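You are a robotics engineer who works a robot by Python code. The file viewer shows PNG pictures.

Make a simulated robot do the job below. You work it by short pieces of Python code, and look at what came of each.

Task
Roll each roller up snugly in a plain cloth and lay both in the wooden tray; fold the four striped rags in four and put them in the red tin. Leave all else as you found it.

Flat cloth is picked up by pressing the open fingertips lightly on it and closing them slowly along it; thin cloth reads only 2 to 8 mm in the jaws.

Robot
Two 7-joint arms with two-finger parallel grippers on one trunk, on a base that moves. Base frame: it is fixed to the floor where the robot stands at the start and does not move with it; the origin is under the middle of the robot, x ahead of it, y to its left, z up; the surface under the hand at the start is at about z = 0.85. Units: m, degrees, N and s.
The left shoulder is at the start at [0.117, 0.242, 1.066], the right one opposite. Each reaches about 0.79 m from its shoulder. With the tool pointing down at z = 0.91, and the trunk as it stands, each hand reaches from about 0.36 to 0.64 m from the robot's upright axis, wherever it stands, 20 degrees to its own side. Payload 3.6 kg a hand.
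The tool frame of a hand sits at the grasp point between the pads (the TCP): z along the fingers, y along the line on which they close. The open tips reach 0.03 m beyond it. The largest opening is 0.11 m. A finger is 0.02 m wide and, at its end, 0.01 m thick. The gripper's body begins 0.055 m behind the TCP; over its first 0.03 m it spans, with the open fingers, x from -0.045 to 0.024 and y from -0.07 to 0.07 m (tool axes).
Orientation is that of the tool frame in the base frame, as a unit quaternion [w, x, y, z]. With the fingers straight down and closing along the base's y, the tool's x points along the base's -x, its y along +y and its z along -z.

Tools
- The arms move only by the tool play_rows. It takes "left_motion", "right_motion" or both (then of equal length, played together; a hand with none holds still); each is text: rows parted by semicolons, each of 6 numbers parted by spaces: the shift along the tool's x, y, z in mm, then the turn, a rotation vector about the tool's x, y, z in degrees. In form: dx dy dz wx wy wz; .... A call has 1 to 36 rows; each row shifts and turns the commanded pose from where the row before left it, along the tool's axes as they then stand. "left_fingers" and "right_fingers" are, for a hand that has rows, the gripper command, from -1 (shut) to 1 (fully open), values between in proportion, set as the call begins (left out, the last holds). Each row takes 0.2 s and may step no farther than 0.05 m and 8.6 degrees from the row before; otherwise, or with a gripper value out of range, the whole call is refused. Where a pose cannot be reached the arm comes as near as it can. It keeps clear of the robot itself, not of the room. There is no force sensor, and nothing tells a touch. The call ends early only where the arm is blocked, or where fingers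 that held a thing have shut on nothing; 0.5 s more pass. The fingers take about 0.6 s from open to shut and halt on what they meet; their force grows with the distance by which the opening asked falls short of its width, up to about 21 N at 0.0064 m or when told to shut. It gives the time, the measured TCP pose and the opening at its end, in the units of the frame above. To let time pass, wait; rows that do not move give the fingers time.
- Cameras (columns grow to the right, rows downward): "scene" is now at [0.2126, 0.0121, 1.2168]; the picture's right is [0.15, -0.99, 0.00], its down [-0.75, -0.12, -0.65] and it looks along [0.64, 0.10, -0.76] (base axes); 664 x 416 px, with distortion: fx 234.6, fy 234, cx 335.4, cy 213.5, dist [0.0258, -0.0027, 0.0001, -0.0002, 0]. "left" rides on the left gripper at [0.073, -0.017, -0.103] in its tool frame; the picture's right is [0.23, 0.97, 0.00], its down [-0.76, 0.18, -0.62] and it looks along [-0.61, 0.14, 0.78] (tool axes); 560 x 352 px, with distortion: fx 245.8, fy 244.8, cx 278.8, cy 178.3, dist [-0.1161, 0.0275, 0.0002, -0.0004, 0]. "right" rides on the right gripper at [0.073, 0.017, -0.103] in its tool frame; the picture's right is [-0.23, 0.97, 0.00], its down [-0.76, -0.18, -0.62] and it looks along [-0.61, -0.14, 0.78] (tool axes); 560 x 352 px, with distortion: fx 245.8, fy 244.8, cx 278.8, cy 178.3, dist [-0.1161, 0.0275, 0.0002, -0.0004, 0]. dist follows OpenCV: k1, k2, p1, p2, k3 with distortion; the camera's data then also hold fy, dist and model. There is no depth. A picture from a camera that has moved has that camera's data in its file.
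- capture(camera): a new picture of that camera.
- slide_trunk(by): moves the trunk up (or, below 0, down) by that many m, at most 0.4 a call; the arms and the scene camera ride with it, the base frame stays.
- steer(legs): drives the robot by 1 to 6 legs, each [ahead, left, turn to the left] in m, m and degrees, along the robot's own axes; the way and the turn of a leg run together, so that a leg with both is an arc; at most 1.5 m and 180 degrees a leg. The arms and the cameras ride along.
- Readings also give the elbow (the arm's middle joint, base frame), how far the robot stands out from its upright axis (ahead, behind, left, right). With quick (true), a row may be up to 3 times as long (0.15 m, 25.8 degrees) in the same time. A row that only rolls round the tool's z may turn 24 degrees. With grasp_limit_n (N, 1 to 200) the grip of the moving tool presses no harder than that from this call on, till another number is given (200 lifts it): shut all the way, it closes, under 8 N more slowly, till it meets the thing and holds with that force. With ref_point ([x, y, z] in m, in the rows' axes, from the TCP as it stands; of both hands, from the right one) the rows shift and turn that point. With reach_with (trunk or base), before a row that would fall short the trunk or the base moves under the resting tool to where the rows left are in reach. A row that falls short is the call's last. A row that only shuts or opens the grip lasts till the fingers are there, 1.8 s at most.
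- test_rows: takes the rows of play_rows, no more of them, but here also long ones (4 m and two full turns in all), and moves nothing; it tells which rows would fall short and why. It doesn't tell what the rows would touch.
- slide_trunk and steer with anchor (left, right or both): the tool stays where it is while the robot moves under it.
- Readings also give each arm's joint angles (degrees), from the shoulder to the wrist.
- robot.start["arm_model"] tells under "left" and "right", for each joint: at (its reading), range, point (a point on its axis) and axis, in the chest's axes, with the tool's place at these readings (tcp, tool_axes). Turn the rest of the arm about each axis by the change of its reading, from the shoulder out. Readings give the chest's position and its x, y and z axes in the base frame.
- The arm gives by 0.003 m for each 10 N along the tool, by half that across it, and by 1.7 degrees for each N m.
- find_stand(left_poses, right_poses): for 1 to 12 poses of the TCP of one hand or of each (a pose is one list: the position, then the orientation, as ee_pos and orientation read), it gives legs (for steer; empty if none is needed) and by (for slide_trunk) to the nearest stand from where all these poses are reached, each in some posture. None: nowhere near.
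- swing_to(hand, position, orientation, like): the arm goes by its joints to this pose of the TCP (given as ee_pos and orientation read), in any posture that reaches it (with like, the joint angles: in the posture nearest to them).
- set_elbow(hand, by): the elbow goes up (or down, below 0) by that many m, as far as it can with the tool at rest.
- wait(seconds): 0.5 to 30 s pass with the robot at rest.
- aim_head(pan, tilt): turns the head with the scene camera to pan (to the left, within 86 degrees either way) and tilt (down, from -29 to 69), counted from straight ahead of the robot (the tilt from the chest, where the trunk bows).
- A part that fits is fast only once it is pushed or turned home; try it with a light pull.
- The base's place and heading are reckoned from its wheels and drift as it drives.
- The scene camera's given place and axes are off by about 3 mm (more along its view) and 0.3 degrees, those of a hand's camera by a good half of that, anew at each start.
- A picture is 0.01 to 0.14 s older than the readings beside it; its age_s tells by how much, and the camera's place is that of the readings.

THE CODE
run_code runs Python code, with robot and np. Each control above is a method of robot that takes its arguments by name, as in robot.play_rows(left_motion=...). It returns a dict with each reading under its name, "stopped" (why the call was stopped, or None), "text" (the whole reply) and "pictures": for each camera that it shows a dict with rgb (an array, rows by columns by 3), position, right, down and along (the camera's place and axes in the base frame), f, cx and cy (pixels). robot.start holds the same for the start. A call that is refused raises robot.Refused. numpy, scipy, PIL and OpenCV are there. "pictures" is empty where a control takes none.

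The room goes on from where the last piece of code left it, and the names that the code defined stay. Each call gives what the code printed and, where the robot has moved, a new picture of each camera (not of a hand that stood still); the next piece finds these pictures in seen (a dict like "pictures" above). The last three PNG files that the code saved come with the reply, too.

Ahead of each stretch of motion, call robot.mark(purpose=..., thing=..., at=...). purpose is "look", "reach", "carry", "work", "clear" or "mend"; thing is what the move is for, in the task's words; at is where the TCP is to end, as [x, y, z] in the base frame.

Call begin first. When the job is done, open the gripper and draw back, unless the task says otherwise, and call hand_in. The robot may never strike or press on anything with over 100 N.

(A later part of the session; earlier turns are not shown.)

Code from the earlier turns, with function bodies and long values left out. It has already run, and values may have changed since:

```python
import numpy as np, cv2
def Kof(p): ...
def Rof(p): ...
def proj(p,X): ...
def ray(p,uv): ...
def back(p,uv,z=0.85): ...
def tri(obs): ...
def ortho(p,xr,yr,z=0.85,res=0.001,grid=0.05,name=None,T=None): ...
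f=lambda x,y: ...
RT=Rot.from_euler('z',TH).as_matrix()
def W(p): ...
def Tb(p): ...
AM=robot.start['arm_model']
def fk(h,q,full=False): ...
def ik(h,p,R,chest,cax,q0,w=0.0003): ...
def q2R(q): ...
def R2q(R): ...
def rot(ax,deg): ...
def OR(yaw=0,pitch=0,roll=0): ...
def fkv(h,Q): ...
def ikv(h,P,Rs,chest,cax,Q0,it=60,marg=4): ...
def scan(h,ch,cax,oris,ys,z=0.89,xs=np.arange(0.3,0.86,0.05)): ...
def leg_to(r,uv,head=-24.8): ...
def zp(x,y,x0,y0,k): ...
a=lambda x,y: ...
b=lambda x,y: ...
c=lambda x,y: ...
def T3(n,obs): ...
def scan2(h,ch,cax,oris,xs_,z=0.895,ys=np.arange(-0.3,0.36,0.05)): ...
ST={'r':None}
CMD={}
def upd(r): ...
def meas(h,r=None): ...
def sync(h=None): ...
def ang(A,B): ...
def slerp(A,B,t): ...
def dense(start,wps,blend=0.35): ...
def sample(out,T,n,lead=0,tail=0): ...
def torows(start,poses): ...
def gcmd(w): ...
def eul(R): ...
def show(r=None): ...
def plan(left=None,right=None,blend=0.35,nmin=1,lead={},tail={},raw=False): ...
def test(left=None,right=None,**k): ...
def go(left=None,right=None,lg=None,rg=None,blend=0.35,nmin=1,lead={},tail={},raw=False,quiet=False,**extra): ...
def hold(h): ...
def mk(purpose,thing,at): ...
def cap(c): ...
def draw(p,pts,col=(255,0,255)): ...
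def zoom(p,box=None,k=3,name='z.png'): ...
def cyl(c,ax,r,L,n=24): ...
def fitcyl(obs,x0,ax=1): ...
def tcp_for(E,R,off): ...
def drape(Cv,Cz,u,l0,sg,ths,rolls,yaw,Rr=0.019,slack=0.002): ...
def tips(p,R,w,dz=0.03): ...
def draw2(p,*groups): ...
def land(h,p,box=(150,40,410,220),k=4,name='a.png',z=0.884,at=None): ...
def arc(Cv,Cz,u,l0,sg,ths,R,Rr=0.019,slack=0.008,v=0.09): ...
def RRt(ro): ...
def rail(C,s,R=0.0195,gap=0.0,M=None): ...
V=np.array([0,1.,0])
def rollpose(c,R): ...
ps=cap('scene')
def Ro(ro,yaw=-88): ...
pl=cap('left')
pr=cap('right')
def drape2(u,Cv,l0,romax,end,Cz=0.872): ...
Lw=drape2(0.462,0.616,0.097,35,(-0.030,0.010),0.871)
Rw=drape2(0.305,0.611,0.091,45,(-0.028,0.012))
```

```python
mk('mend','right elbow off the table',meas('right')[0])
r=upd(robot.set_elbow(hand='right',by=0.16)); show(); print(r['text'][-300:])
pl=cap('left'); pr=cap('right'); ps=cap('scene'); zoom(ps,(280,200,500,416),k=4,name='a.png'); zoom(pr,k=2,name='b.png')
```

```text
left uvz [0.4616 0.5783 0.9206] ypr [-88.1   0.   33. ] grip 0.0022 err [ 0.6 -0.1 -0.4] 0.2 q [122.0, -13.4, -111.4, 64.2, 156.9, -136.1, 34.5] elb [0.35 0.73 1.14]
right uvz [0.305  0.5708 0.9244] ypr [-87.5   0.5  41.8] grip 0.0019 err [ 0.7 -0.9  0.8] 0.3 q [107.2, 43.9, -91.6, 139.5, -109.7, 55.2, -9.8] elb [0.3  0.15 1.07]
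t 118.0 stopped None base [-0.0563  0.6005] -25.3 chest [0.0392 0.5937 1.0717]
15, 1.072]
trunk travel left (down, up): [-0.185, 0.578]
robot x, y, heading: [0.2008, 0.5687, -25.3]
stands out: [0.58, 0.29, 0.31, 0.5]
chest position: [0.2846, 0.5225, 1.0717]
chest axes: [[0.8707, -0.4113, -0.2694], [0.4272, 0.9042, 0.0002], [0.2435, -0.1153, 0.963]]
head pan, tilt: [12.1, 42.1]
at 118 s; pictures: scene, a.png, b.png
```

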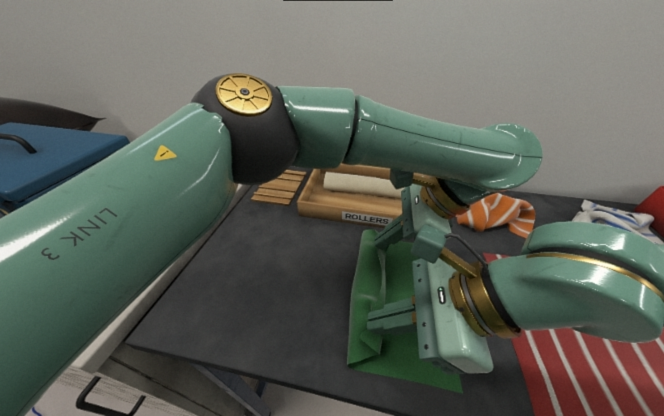

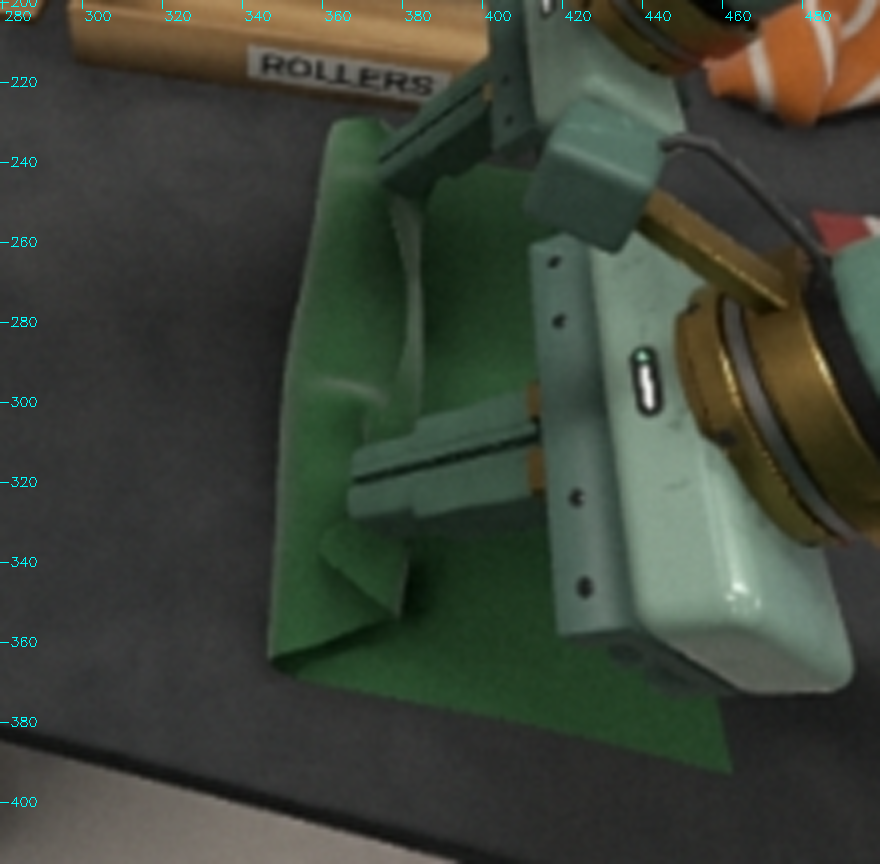

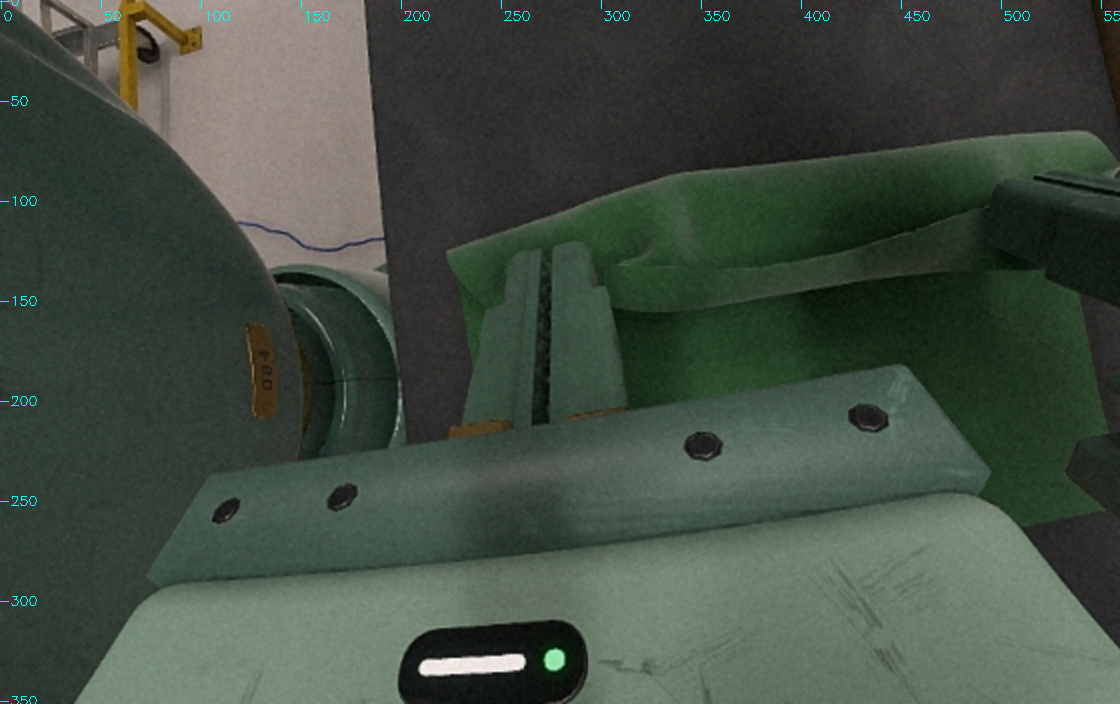

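```python
src6=r'''
def predict(h,poses,q0=None,r=None):
    r=r or ST['r']; ch=np.array(r['chest position']); cax=r['chest axes']; Cm=np.array(cax).T
    Q=np.array([q0 if q0 is not None else r[h+'_joint angles']],float); el=[]; er=[]; qs=[]
    for p,R in poses:
        Q,e=ikv(h,W(p)[None],(RT@R)[None],ch,cax,Q,it=8,marg=1)
        _,_,pts,_=fkv(h,Q); el.append(Tb(ch+Cm@pts[0,3])); er.append(e[0]); qs.append(Q[0].copy())
    return np.array(qs),np.array(el),np.array(er)
'''
open('h6.py','w').write(src6); exec(src6)
o,T=dense((np.array([0.302,0.7125,0.8823]),Ro(0)),Rw); ps_=sample(o,T,11)
qs,el,er=predict('right',ps_,[100.4,-9.8,-84.4,98.9,-135.3,120,-25.6]); print(np.round(qs[-2:]),el[-2:],er.max())
o,T=dense((np.array([0.465,0.7235,0.8815]),Ro(0)),Lw); ps_=sample(o,T,11)
qs,el,er=predict('left',ps_,[103.9,33.8,-86.3,103.2,126.5,-113.9,19.2]); print(np.round(qs[-2:]),el[-2:],er.max())
```

```text
[[  71.   33.  -53.  139. -131.   98.  -29.]
 [  64.   36.  -51.  140. -130.   91.  -31.]] [[0.2911 0.2005 0.9254]
 [0.2656 0.1862 0.903 ]] 5.156686787969669e-13
[[ 122.  -12. -109.   66.  156. -136.   35.]
 [ 120.  -15. -112.   62.  157. -138.   36.]] [[0.3498 0.7425 1.1413]
 [0.3464 0.7258 1.1308]] 6.834264387973371e-12
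at 118 s; pictures: none, as the robot has not moved
```

```python
_go=go
def chk(left=None,right=None,verbose=True,**k):
    Pz=plan(left,right,**{a:b for a,b in k.items() if a in('blend','nmin','lead','tail','raw')}); ok=True
    for h,ps in Pz.items():
        qs,el,er=predict(h,ps); rg=np.array(AM[h]['range'])
        low=el[:,2][el[:,0]>0.13].min() if (el[:,0]>0.13).any() else 9
        m=np.minimum(qs-rg[:,0],rg[:,1]-qs).min(0)
        if verbose or low<0.975: print(h,len(ps),'rows; elbow min z %.3f'%low,'end',np.round(el[-1],2),'ik err %.4f'%er.max(),'margins',np.round(m),'q end',np.round(qs[-1]))
        if low<0.975: ok=False
    return ok
def go(left=None,right=None,**k):
    if not chk(left,right,verbose=False,**k): raise RuntimeError('elbow would sink; nothing moved')
    return _go(left,right,**k)
mk('work','green cloth over the roller',Lw[-1][0])
go(left=[Lw[-1]],right=[Rw[-1]],quiet=True)
mk('clear','green cloth',[0.384,0.58,0.945])
go(left=hold('left'),right=hold('right'),lg=0.022,rg=0.022,quiet=True)
RB=rot('z',1.8)@OR(-90,0,60)
L2=[([0.462,0.56,0.925],None,0.08),([0.46,0.57,0.975],Ro(25),0.15),([0.42,0.82,0.98],OR(-60,0,0))]
R2=[([0.305,0.545,0.925],None,0.08),([0.32,0.535,0.95],None,0.1),([0.384,0.585,0.945],RB,0.12)]
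chk(L2,R2,lead={})
go(left=L2,right=R2)
pr=cap('right'); ps=cap('scene'); zoom(ps,(280,200,500,416),k=4,name='a.png'); zoom(draw2(pr,cyl([0.384,0.612,0.870],[1,0.03,0],0.019,0.15)),(20,20,560,260),k=2.5,name='b.png')
```

```text
left 9 rows; elbow min z 1.136 end [0.26 1.06 1.15] ik err 0.0000 margins [ 41.   5.  34.  30.   4.  25. 130.] q end [ 128.   52.  -98.  114.  144. -114.   40.]
right 9 rows; elbow min z 1.028 end [0.29 0.15 1.03] ik err 0.0000 margins [ 63.  68.  55.   3.  56. 110. 134.] q end [ 96.  45. -84. 122. -84.  42. -38.]
left uvz [0.4211 0.8193 0.9803] ypr [-59.8   0.    0.1] grip 0.0221 err [ 1.1 -0.7  0.3] 0.3 q [128.7, 51.7, -98.6, 114.3, 144.3, -113.8, 40.2] elb [0.26 1.06 1.15]
right uvz [0.3849 0.5844 0.9445] ypr [-89.3  -1.8  60.2] grip 0.0218 err [ 0.9 -0.6 -0.5] 0.4 q [95.0, 45.4, -83.1, 122.1, -83.4, 42.5, -39.0] elb [0.29 0.15 1.03]
t 121.6 stopped None base [-0.0563  0.6005] -25.3 chest [0.0394 0.5938 1.0718]
at 122 s; pictures: scene, right, left, a.png, b.png
```

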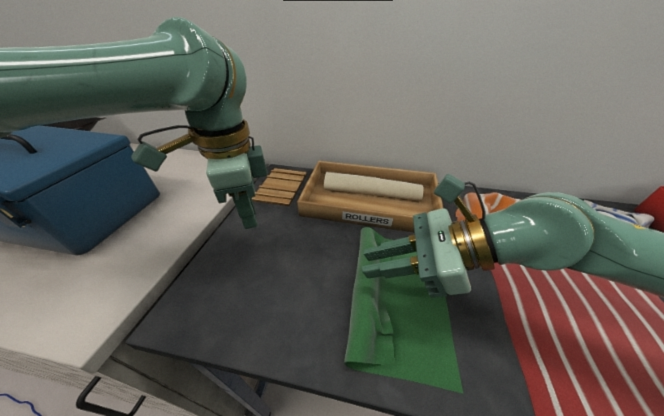

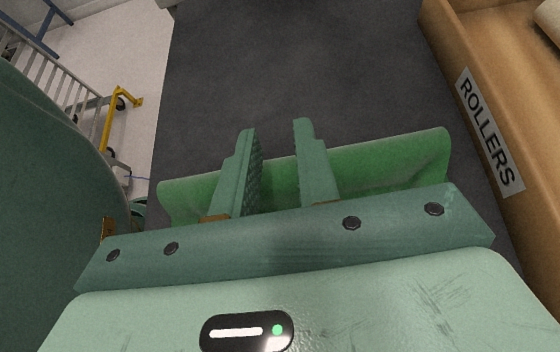

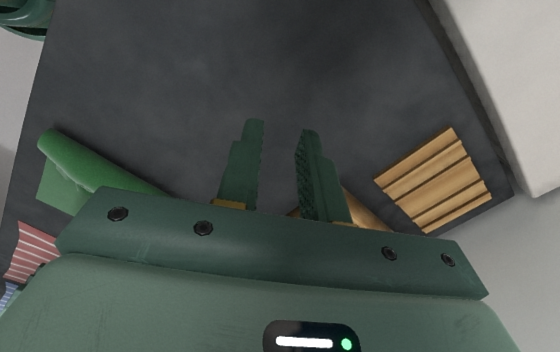

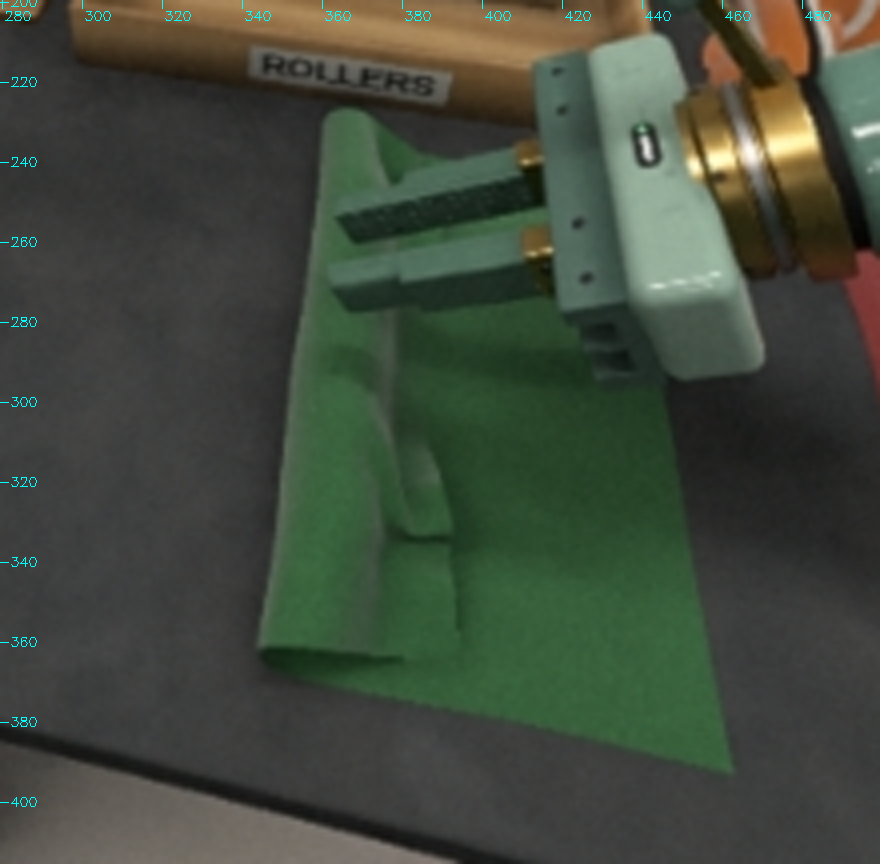

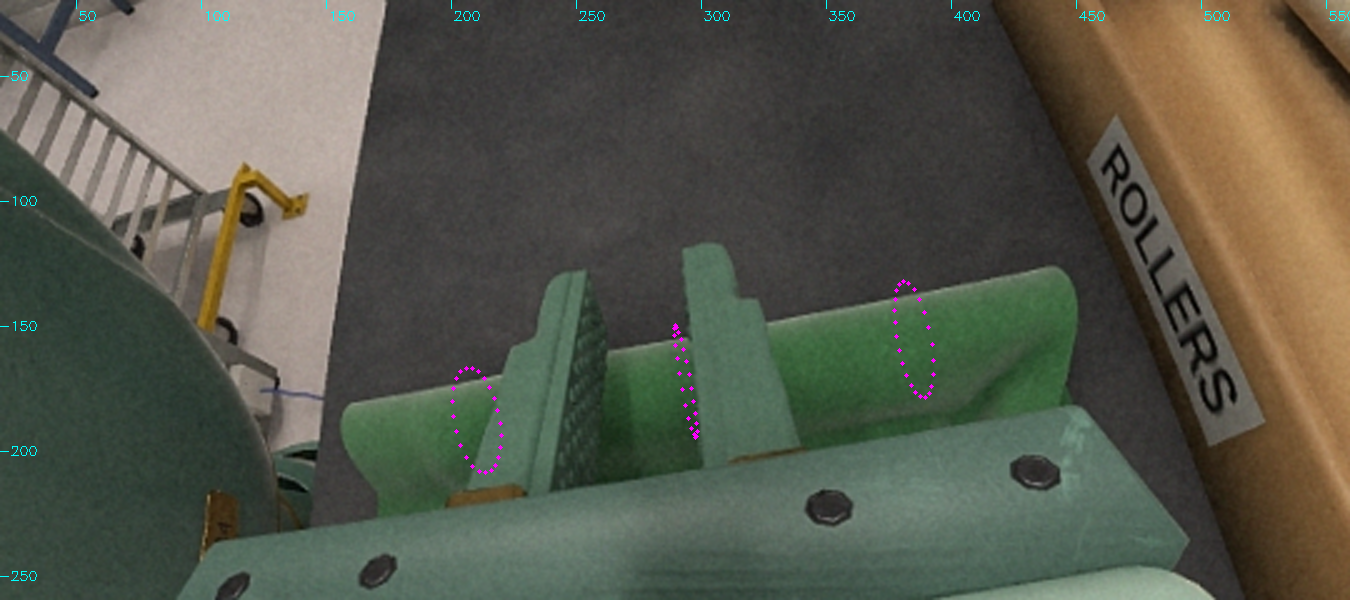

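```python
V1=rot('z',1.8)@V
C=np.array([0.384,0.610,0.873])
mk('work','roll of green cloth',rail(C-0.05*V1,0.004,M=RB))
go(right=[(rail(C,0.053,gap=0.014,M=RB),RB,0.12),(rail(C,0.054,gap=-0.007,M=RB),RB,0.04)],blend=0.2,rg=0.085)
e=meas('right')[0]-CMD['right'][0]; print('normal err',e@RB[:,0])
if e@RB[:,0]>0.001:
    go(right=[(rail(C-0.05*V1,0.004,gap=-0.0066,M=RB),RB,0.05)])
    e=meas('right')[0]-CMD['right'][0]; print('normal err',e@RB[:,0])
pr=cap('right'); ps=cap('scene'); zoom(ps,(280,200,500,416),k=4,name='a.png'); zoom(draw2(pr,cyl(C-0.05*V1+[0,-0.003,-0.003],[1,0.03,0],0.0195,0.15)),(20,20,560,260),k=2.5,name='b.png')
```

```text
left uvz [0.4204 0.8195 0.9806] ypr [-59.8  -0.1   0.4] grip 0.0221 err [ 0.4 -0.5  0.6] 0.5 q [128.8, 51.5, -98.8, 114.2, 144.6, -114.1, 40.3] elb [0.26 1.06 1.15]
right uvz [0.3834 0.6421 0.8827] ypr [-89.2  -1.5  60. ] grip 0.0848 err [0.4 0.1 2.2] 0.1 q [91.2, 34.5, -90.7, 116.4, -95.0, 33.5, -29.5] elb [0.32 0.2  1.  ]
t 123.4 stopped None base [-0.0562  0.6005] -25.3 chest [0.0392 0.5942 1.0716]
normal err 0.0019730599339379323
left uvz [0.4207 0.8192 0.9805] ypr [-59.8  -0.3   0.3] grip 0.0221 err [ 0.7 -0.8  0.5] 0.5 q [128.9, 51.5, -98.8, 114.2, 144.6, -114.1, 40.3] elb [0.26 1.06 1.15]
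right uvz [0.3862 0.5486 0.9063] ypr [-89.3  -1.7  60.5] grip 0.0845 err [ 0.3 -0.4  0.5] 0.6 q [89.1, 51.5, -83.6, 121.9, -78.8, 42.3, -51.1] elb [0.26 0.12 1.01]
t 125.7 stopped None base [-0.0562  0.6004] -25.3 chest [0.0395 0.5939 1.0714]
normal err 0.00021360931434490101
at 126 s; pictures: scene, right, a.png, b.png
```

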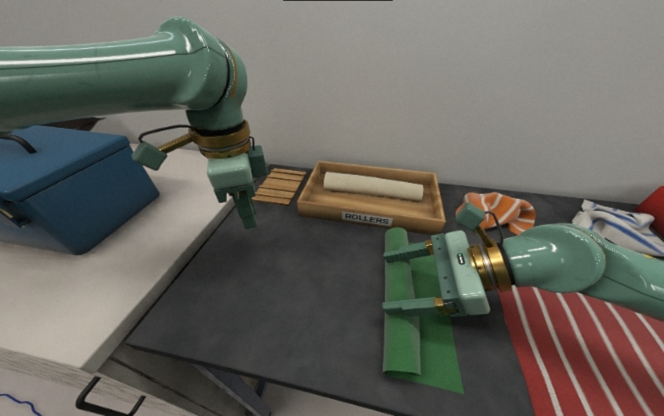

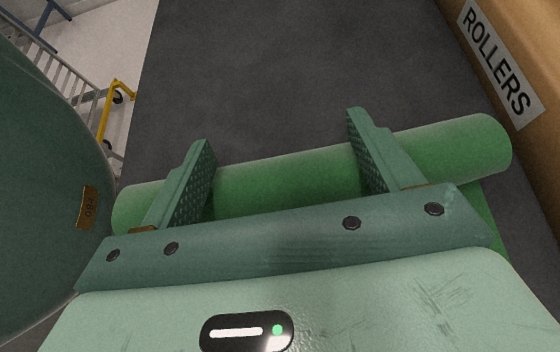

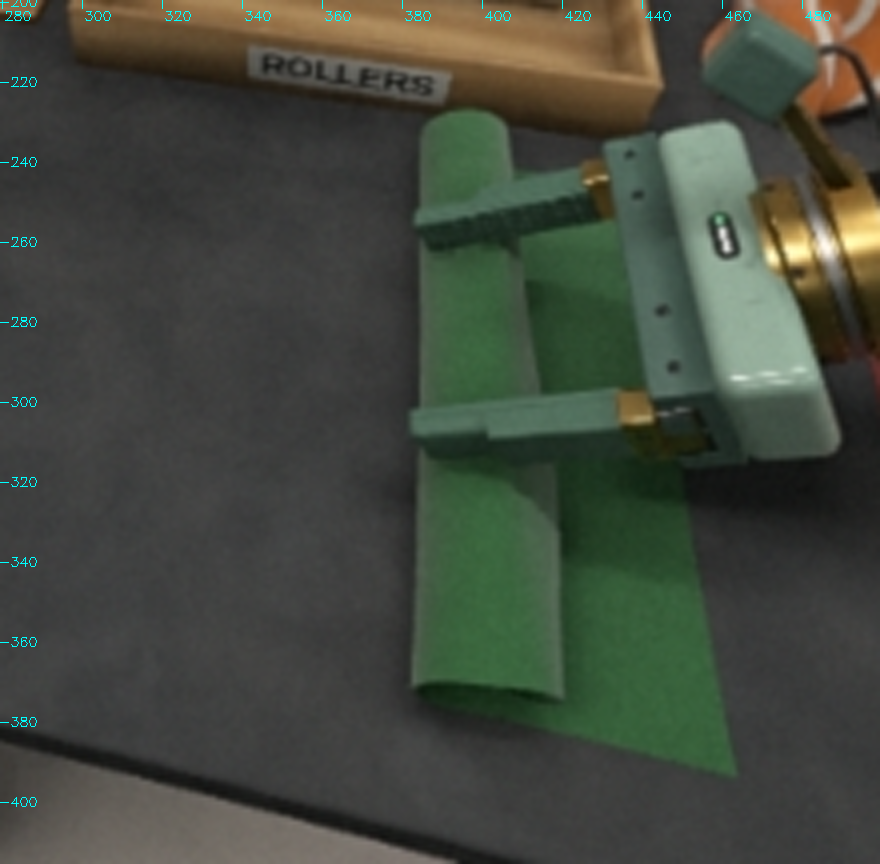

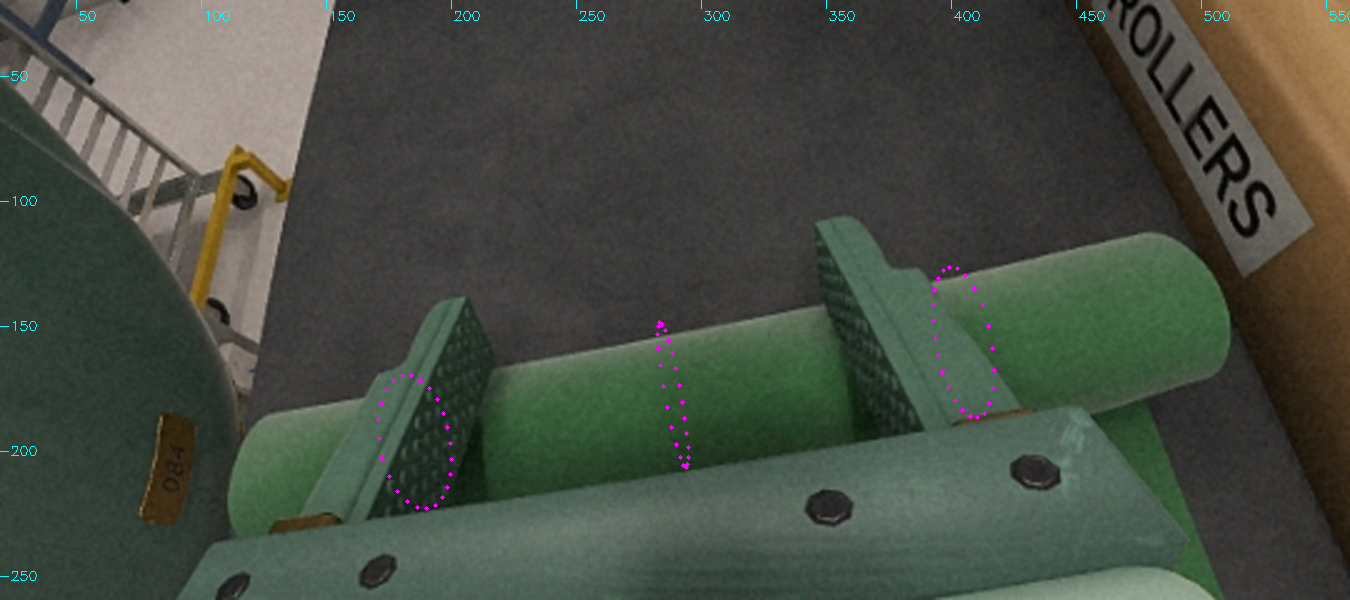

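```python
C=C-0.054*V1
go(right=[(rail(C,0.006,gap=0.0,M=RB),RB,0.025),(rail(C,0.009,gap=0.013,M=RB),RB,0.08),(rail(C,0.050,gap=0.012,M=RB),RB,0.12)],blend=0.3,quiet=True)
ps=cap('scene'); zoom(ps,(280,200,500,416),k=4,name='a.png')
```

```text
at 128 s; pictures: scene, right, a.png
```

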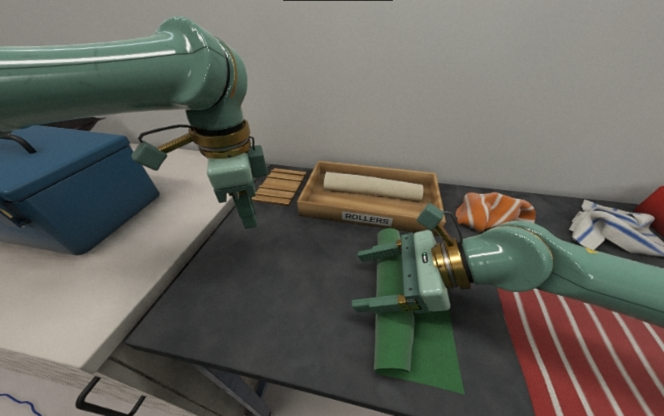

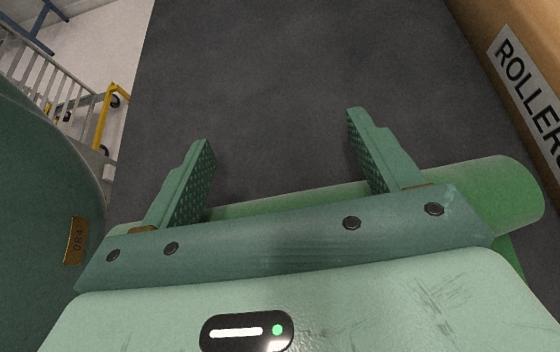

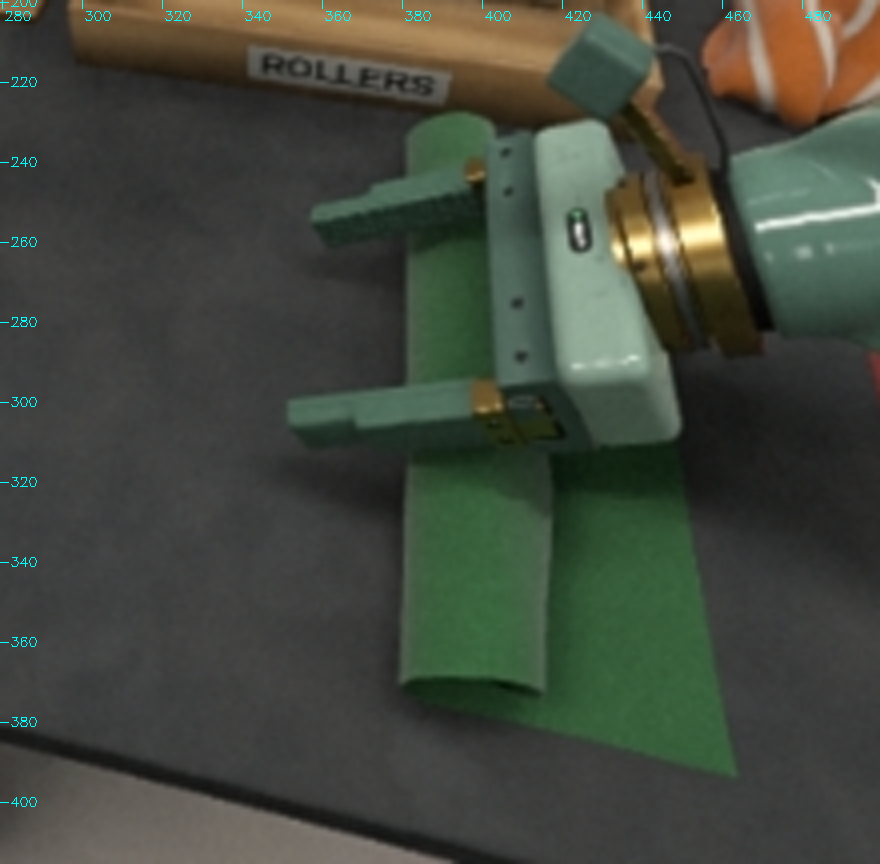

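```python
pr=cap('right'); ps=cap('scene'); zoom(ps,(280,200,500,416),k=4,name='a.png'); zoom(draw2(pr,cyl(C+0.02*V1+[0,-0.003,-0.003],[1,0.03,0],0.0195,0.15)),(20,20,560,260),k=2.5,name='b.png'); print(C)
```

```text
[0.3857 0.556  0.873 ]
at 128 s; pictures: a.png, b.png
```

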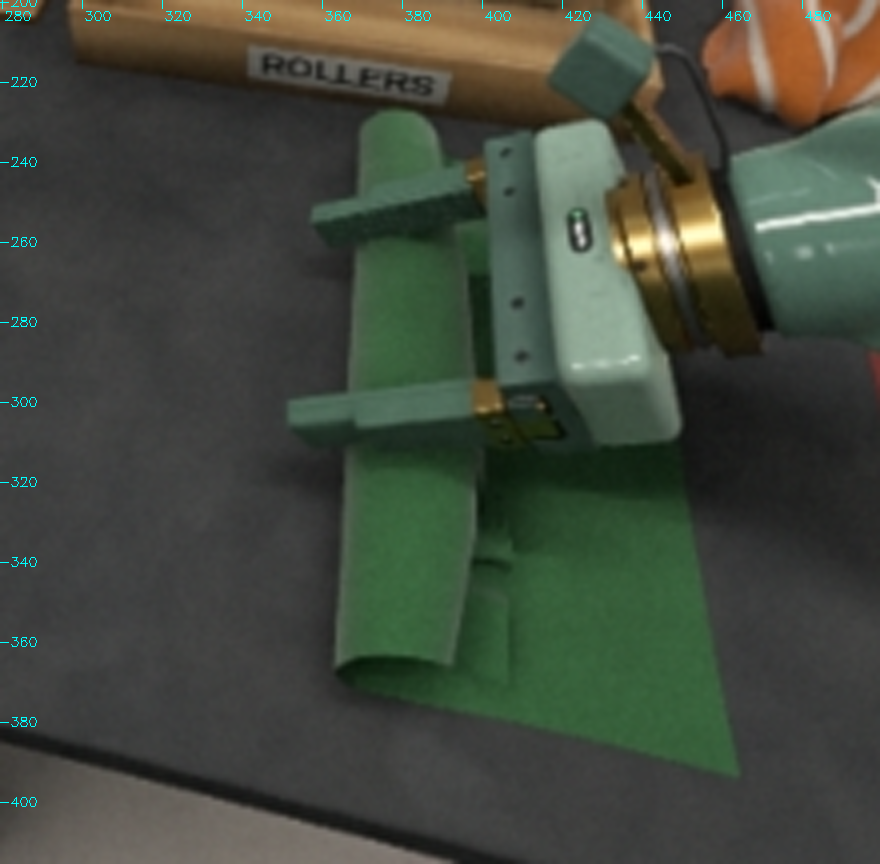

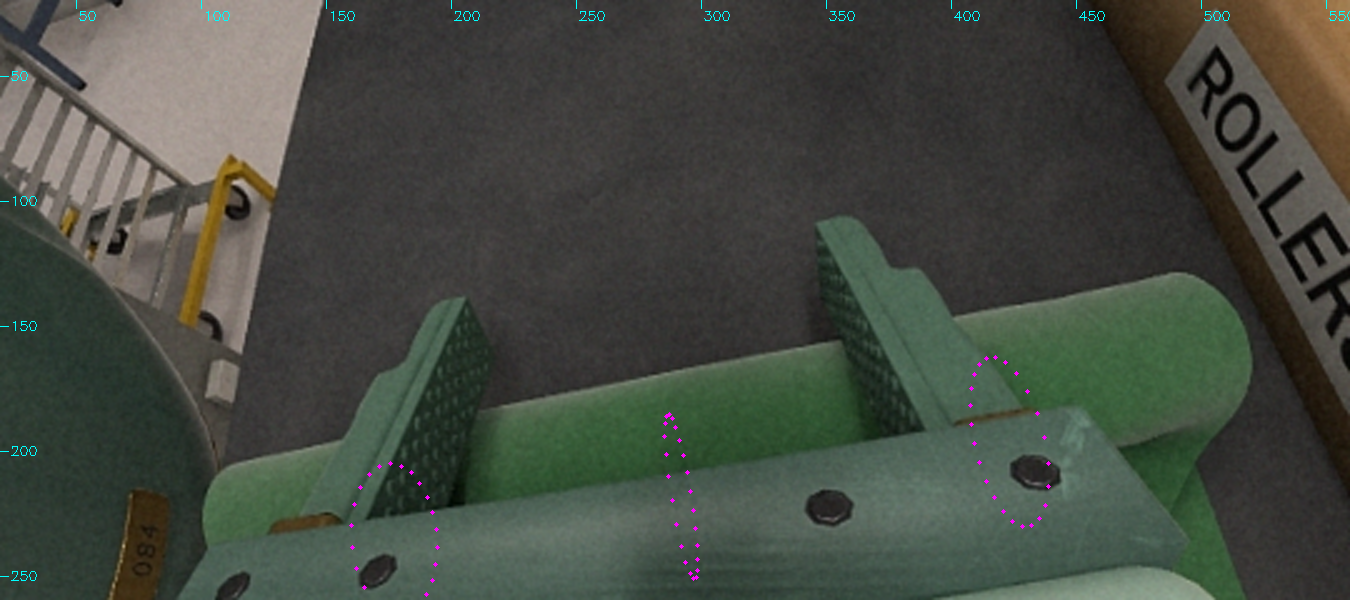

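```python
C=np.array([0.385,0.586,0.873])
mk('mend','roll of green cloth',rail(C-0.05*V1,0.004,M=RB))
go(right=[(rail(C,0.026,gap=0.009,M=RB),RB,0.06),(rail(C,0.054,gap=0.008,M=RB),RB,0.1)],blend=0.3,quiet=True)
pr=cap('right'); ps=cap('scene'); zoom(ps,(280,200,500,416),k=4,name='a.png')
```

```text
at 129 s; pictures: scene, right, a.png
```

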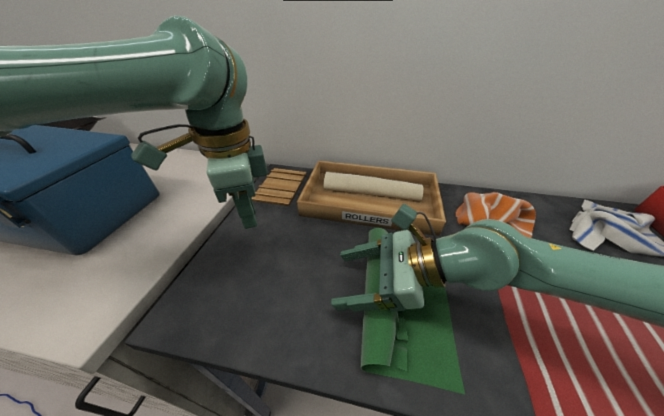

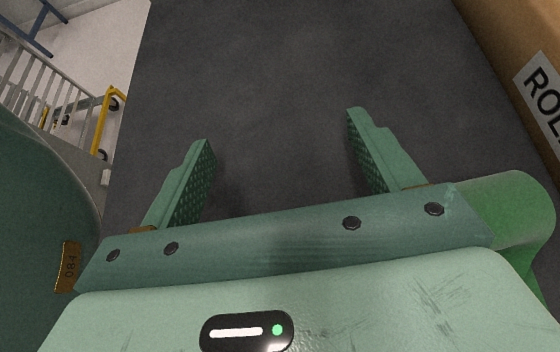

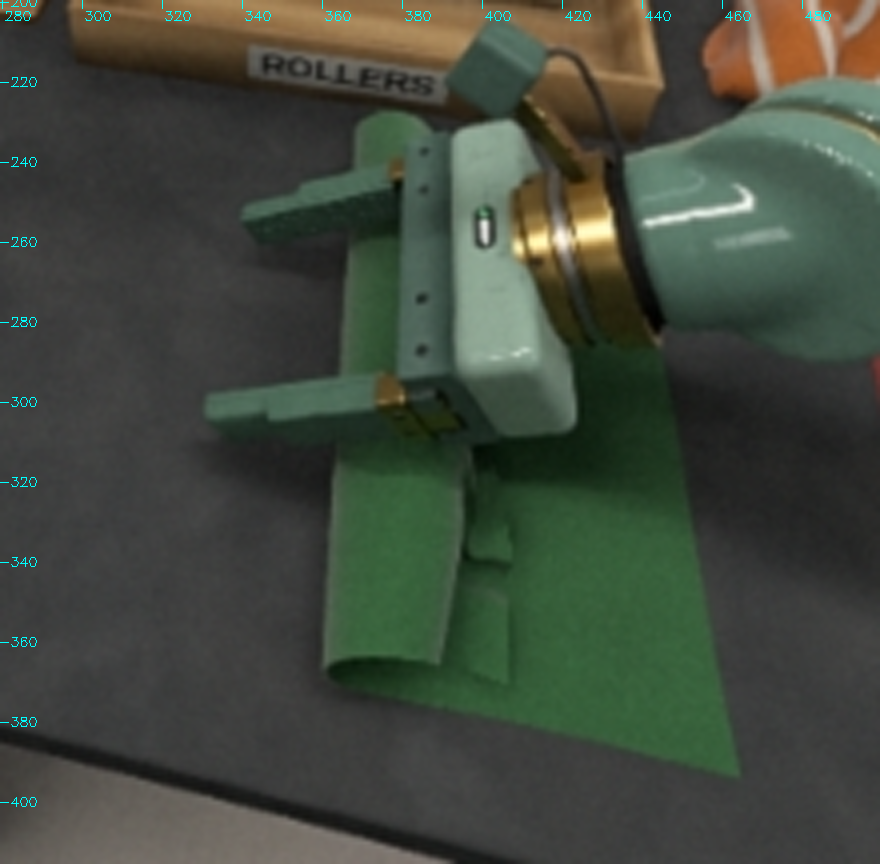

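```python
C=np.array([0.385,0.589,0.873])
mk('work','roll of green cloth',rail(C-0.053*V1,0.002,M=RB))
go(right=[(rail(C,0.055,gap=-0.0068,M=RB),RB,0.04),(rail(C-0.053*V1,0.002,gap=-0.0066,M=RB),RB,0.055)],blend=0.05)
e=meas('right')[0]-CMD['right'][0]; print('normal err',e@RB[:,0])
pr=cap('right'); ps=cap('scene'); zoom(ps,(280,200,500,416),k=4,name='a.png'); zoom(draw2(pr,cyl(C-0.053*V1+[0,-0.003,-0.003],[1,0.03,0],0.0195,0.15)),(20,20,560,260),k=2.5,name='b.png')
```

```text
left uvz [0.4206 0.8191 0.9804] ypr [-59.8  -0.3   0.3] grip 0.0221 err [ 0.6 -0.9  0.4] 0.5 q [129.0, 51.5, -98.8, 114.2, 144.7, -114.2, 40.4] elb [0.26 1.06 1.15]
right uvz [0.3876 0.5232 0.9065] ypr [-89.2  -1.6  60.4] grip 0.0848 err [ 0.5 -0.  -0.3] 0.4 q [87.9, 55.7, -82.0, 122.0, -75.0, 45.0, -57.6] elb [0.25 0.11 1.01]
t 131.7 stopped None base [-0.0562  0.6004] -25.3 chest [0.0397 0.5938 1.0713]
normal err -0.000301054916157327
at 132 s; pictures: scene, right, a.png, b.png
```

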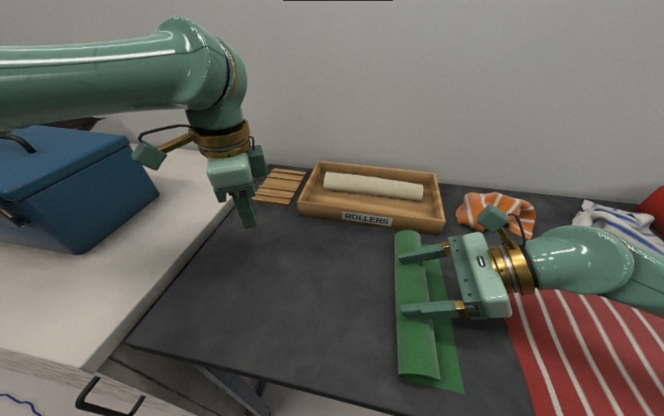

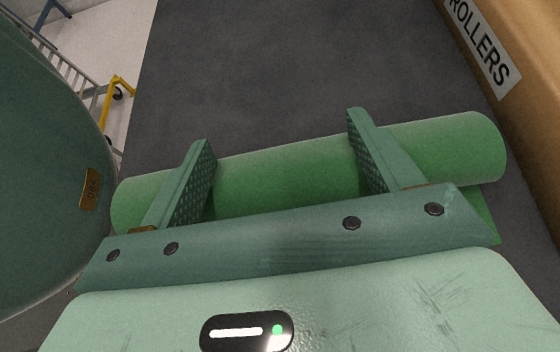

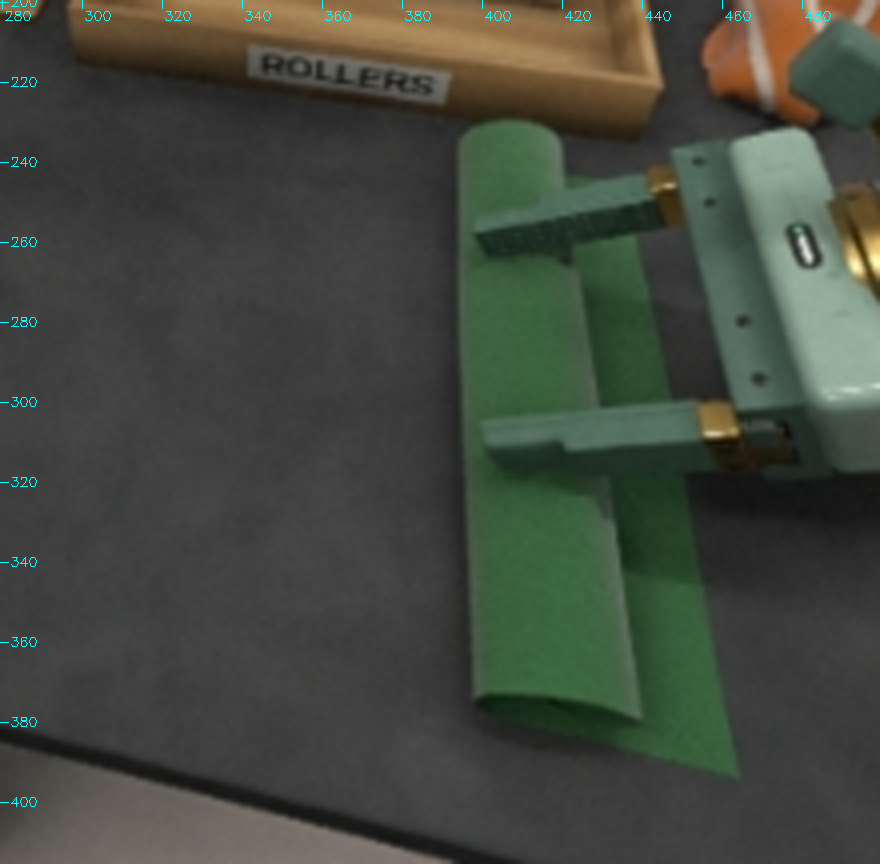

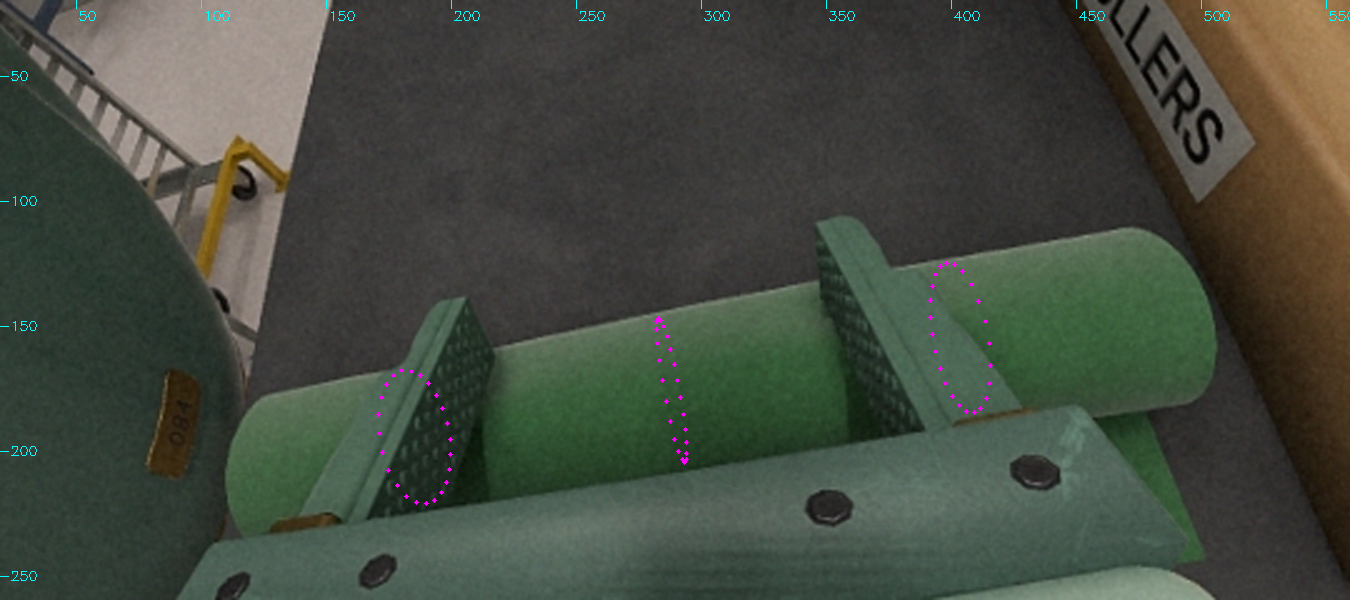

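```python
C=C-0.053*V1
go(right=[(rail(C,0.003,gap=0.0,M=RB),RB,0.025),(rail(C,0.006,gap=0.016,M=RB),RB,0.08),(rail(C,0.051,gap=0.014,M=RB),RB,0.12)],blend=0.3,quiet=True)
ps=cap('scene'); zoom(ps,(320,200,540,416),k=4,name='a.png'); print(C)
```

```text
[0.3867 0.536  0.873 ]
at 133 s; pictures: scene, right, a.png
```

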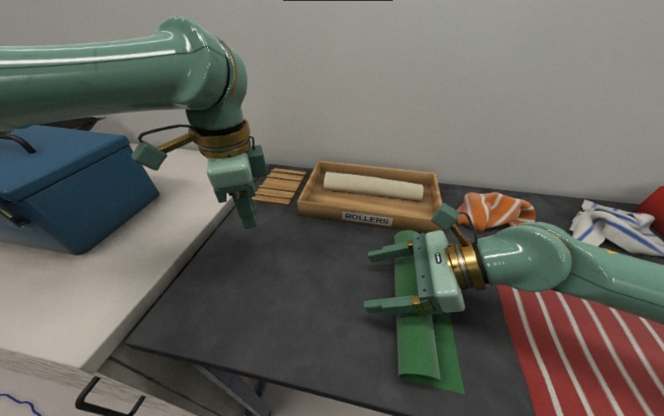

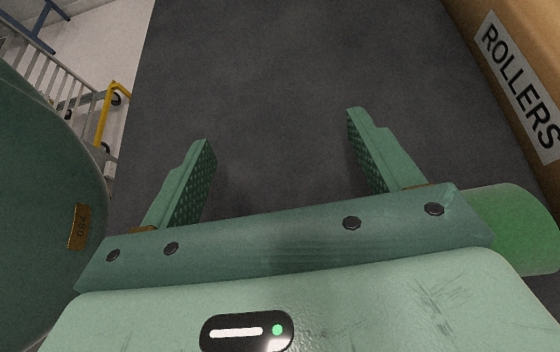

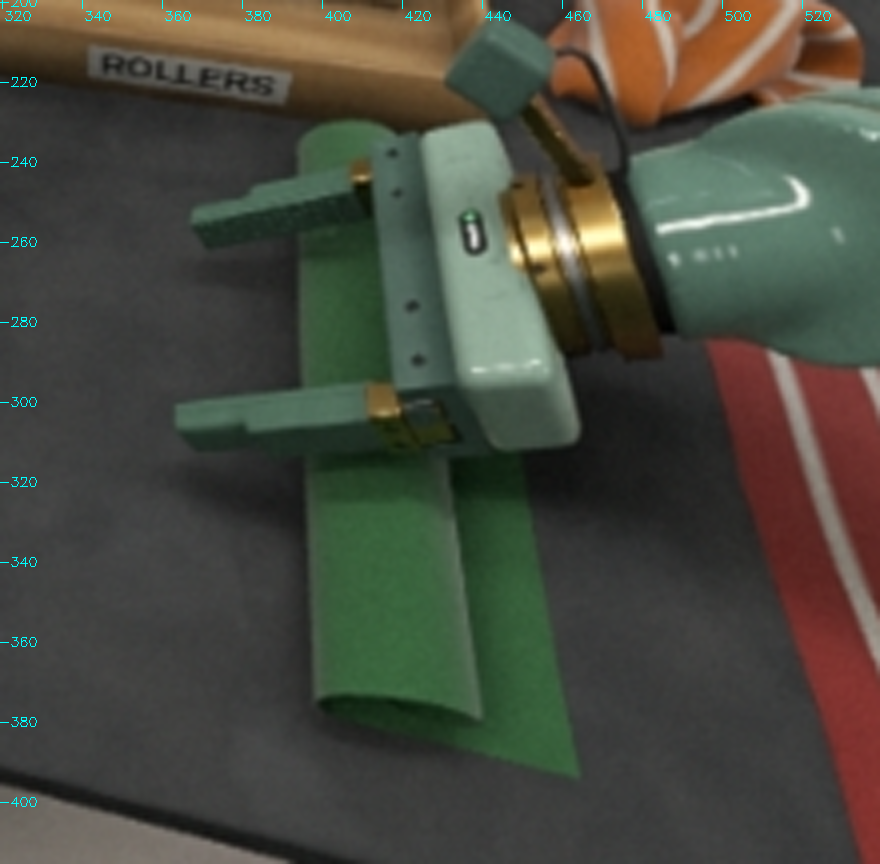

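```python
go(right=[(rail(C,0.052,gap=-0.0072,M=RB),RB,0.045),(rail(C-0.047*V1,0.005,gap=-0.007,M=RB),RB,0.06)],blend=0.08)
e=meas('right')[0]-CMD['right'][0]; print('normal err',e@RB[:,0])
C=C-0.047*V1
pr=cap('right'); ps=cap('scene'); zoom(ps,(320,200,540,416),k=4,name='a.png'); zoom(draw2(pr,cyl(C+[0,-0.003,-0.003],[1,0.03,0],0.0195,0.15)),(20,20,560,260),k=2.5,name='b.png')
```

```text
left uvz [0.4205 0.8191 0.9803] ypr [-59.8  -0.3   0.3] grip 0.0221 err [ 0.5 -0.9  0.3] 0.5 q [128.9, 51.5, -98.8, 114.2, 144.6, -114.1, 40.4] elb [0.26 1.06 1.15]
right uvz [0.3887 0.4791 0.906 ] ypr [-89.1  -1.6  60. ] grip 0.0845 err [0.2 0.5 1. ] 0.0 q [86.1, 62.6, -79.7, 121.4, -69.2, 50.2, -68.4] elb [0.22 0.09 1.01]
t 135.5 stopped None base [-0.0562  0.6004] -25.3 chest [0.0395 0.5938 1.0714]
normal err 0.0011068117252574215
at 136 s; pictures: scene, right, a.png, b.png
```

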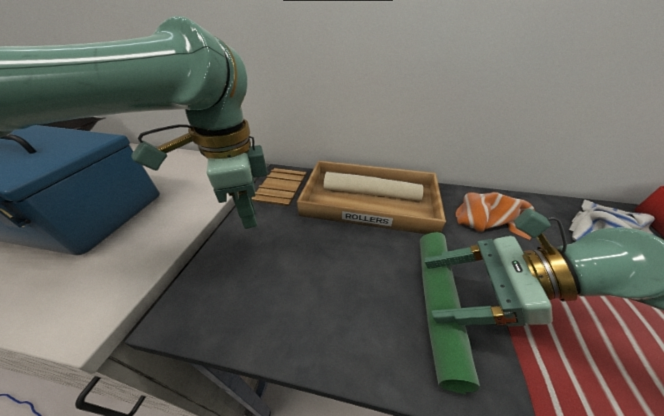

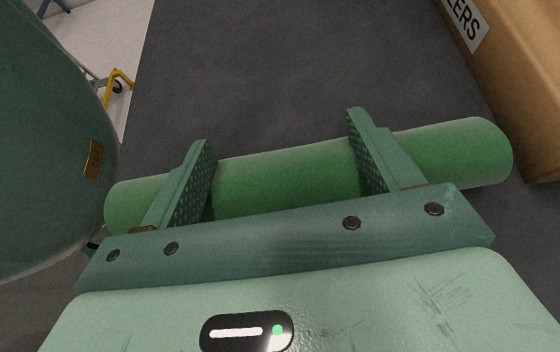

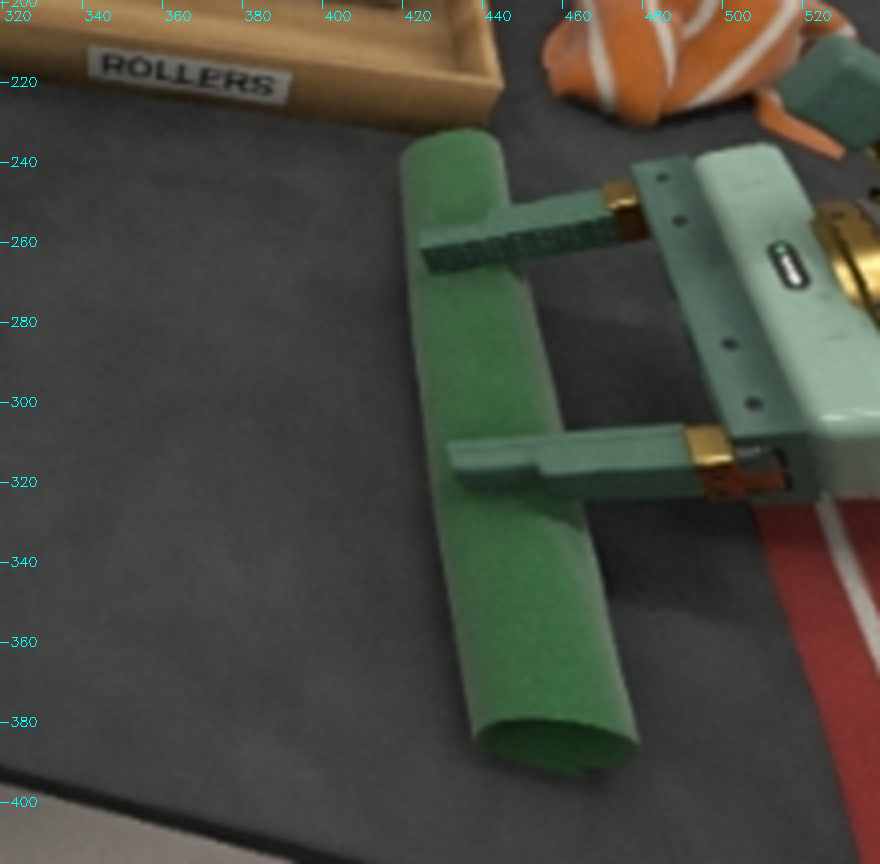

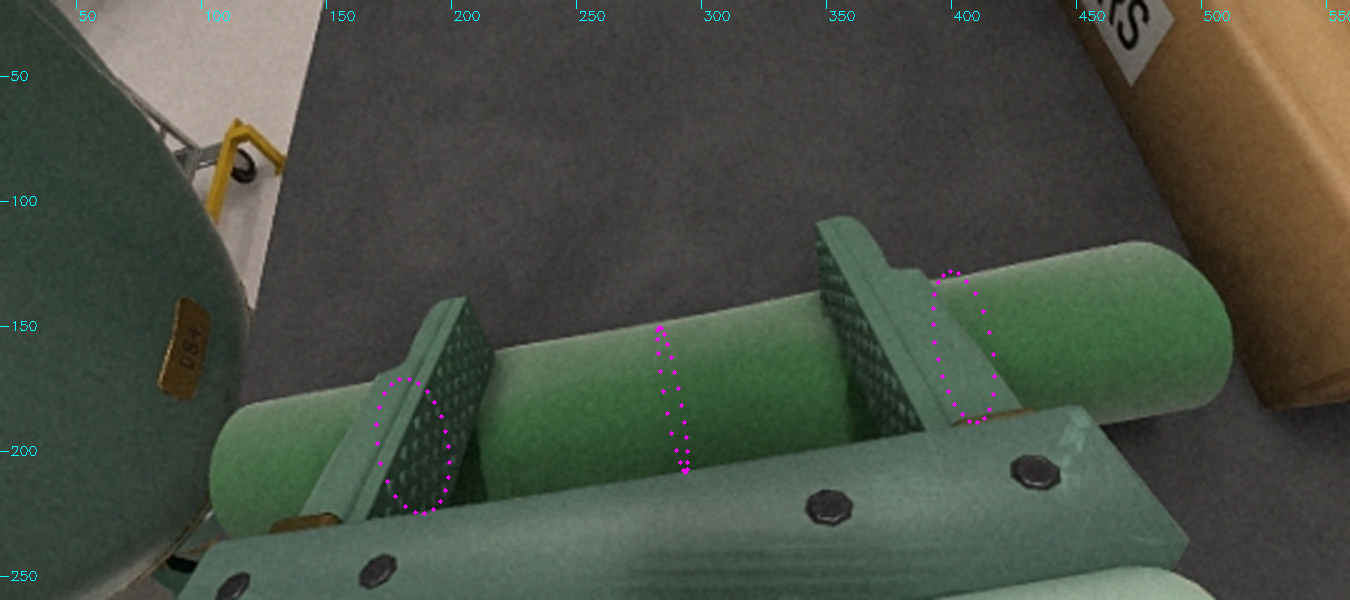

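```python
Rw=[(rail(C,0.005,gap=-0.002,M=RB),RB,0.015),(rail(C,0.006,gap=0.03,M=RB),RB,0.1),([0.386,0.484,0.945],OR(1.8,0,0))]
chk(right=Rw)
mk('reach','green roll',[0.386,0.484,0.892])
go(right=Rw)
pr=cap('right'); ps=cap('scene')
zoom(draw2(pr,cyl([0.386,0.484,0.871],[1,0.03,0],0.021,0.15)),k=2,name='a.png'); zoom(ps,(380,280,540,416),k=6,name='b.png')
```

```text
right 16 rows; elbow min z 1.015 end [0.32 0.2  1.16] ik err 0.0000 margins [44. 56. 47. 22. 59. 63. 41.] q end [ 126.   33. -100.  117. -105.  101. -131.]
left uvz [0.4206 0.8189 0.9803] ypr [-59.8  -0.1   0.4] grip 0.0221 err [ 0.6 -1.1  0.3] 0.5 q [128.7, 51.4, -98.8, 114.1, 144.4, -114.0, 40.3] elb [0.26 1.06 1.15]
right uvz [0.3869 0.4837 0.9452] ypr [ 1.6 -0.2  0.2] grip 0.0848 err [ 0.9 -0.3  0.2] 0.3 q [126.3, 33.0, -100.2, 117.3, -104.7, 100.2, -131.2] elb [0.32 0.2  1.16]
t 139.3 stopped None base [-0.0563  0.6005] -25.3 chest [0.0392 0.5938 1.0725]
at 139 s; pictures: scene, right, a.png, b.png
```

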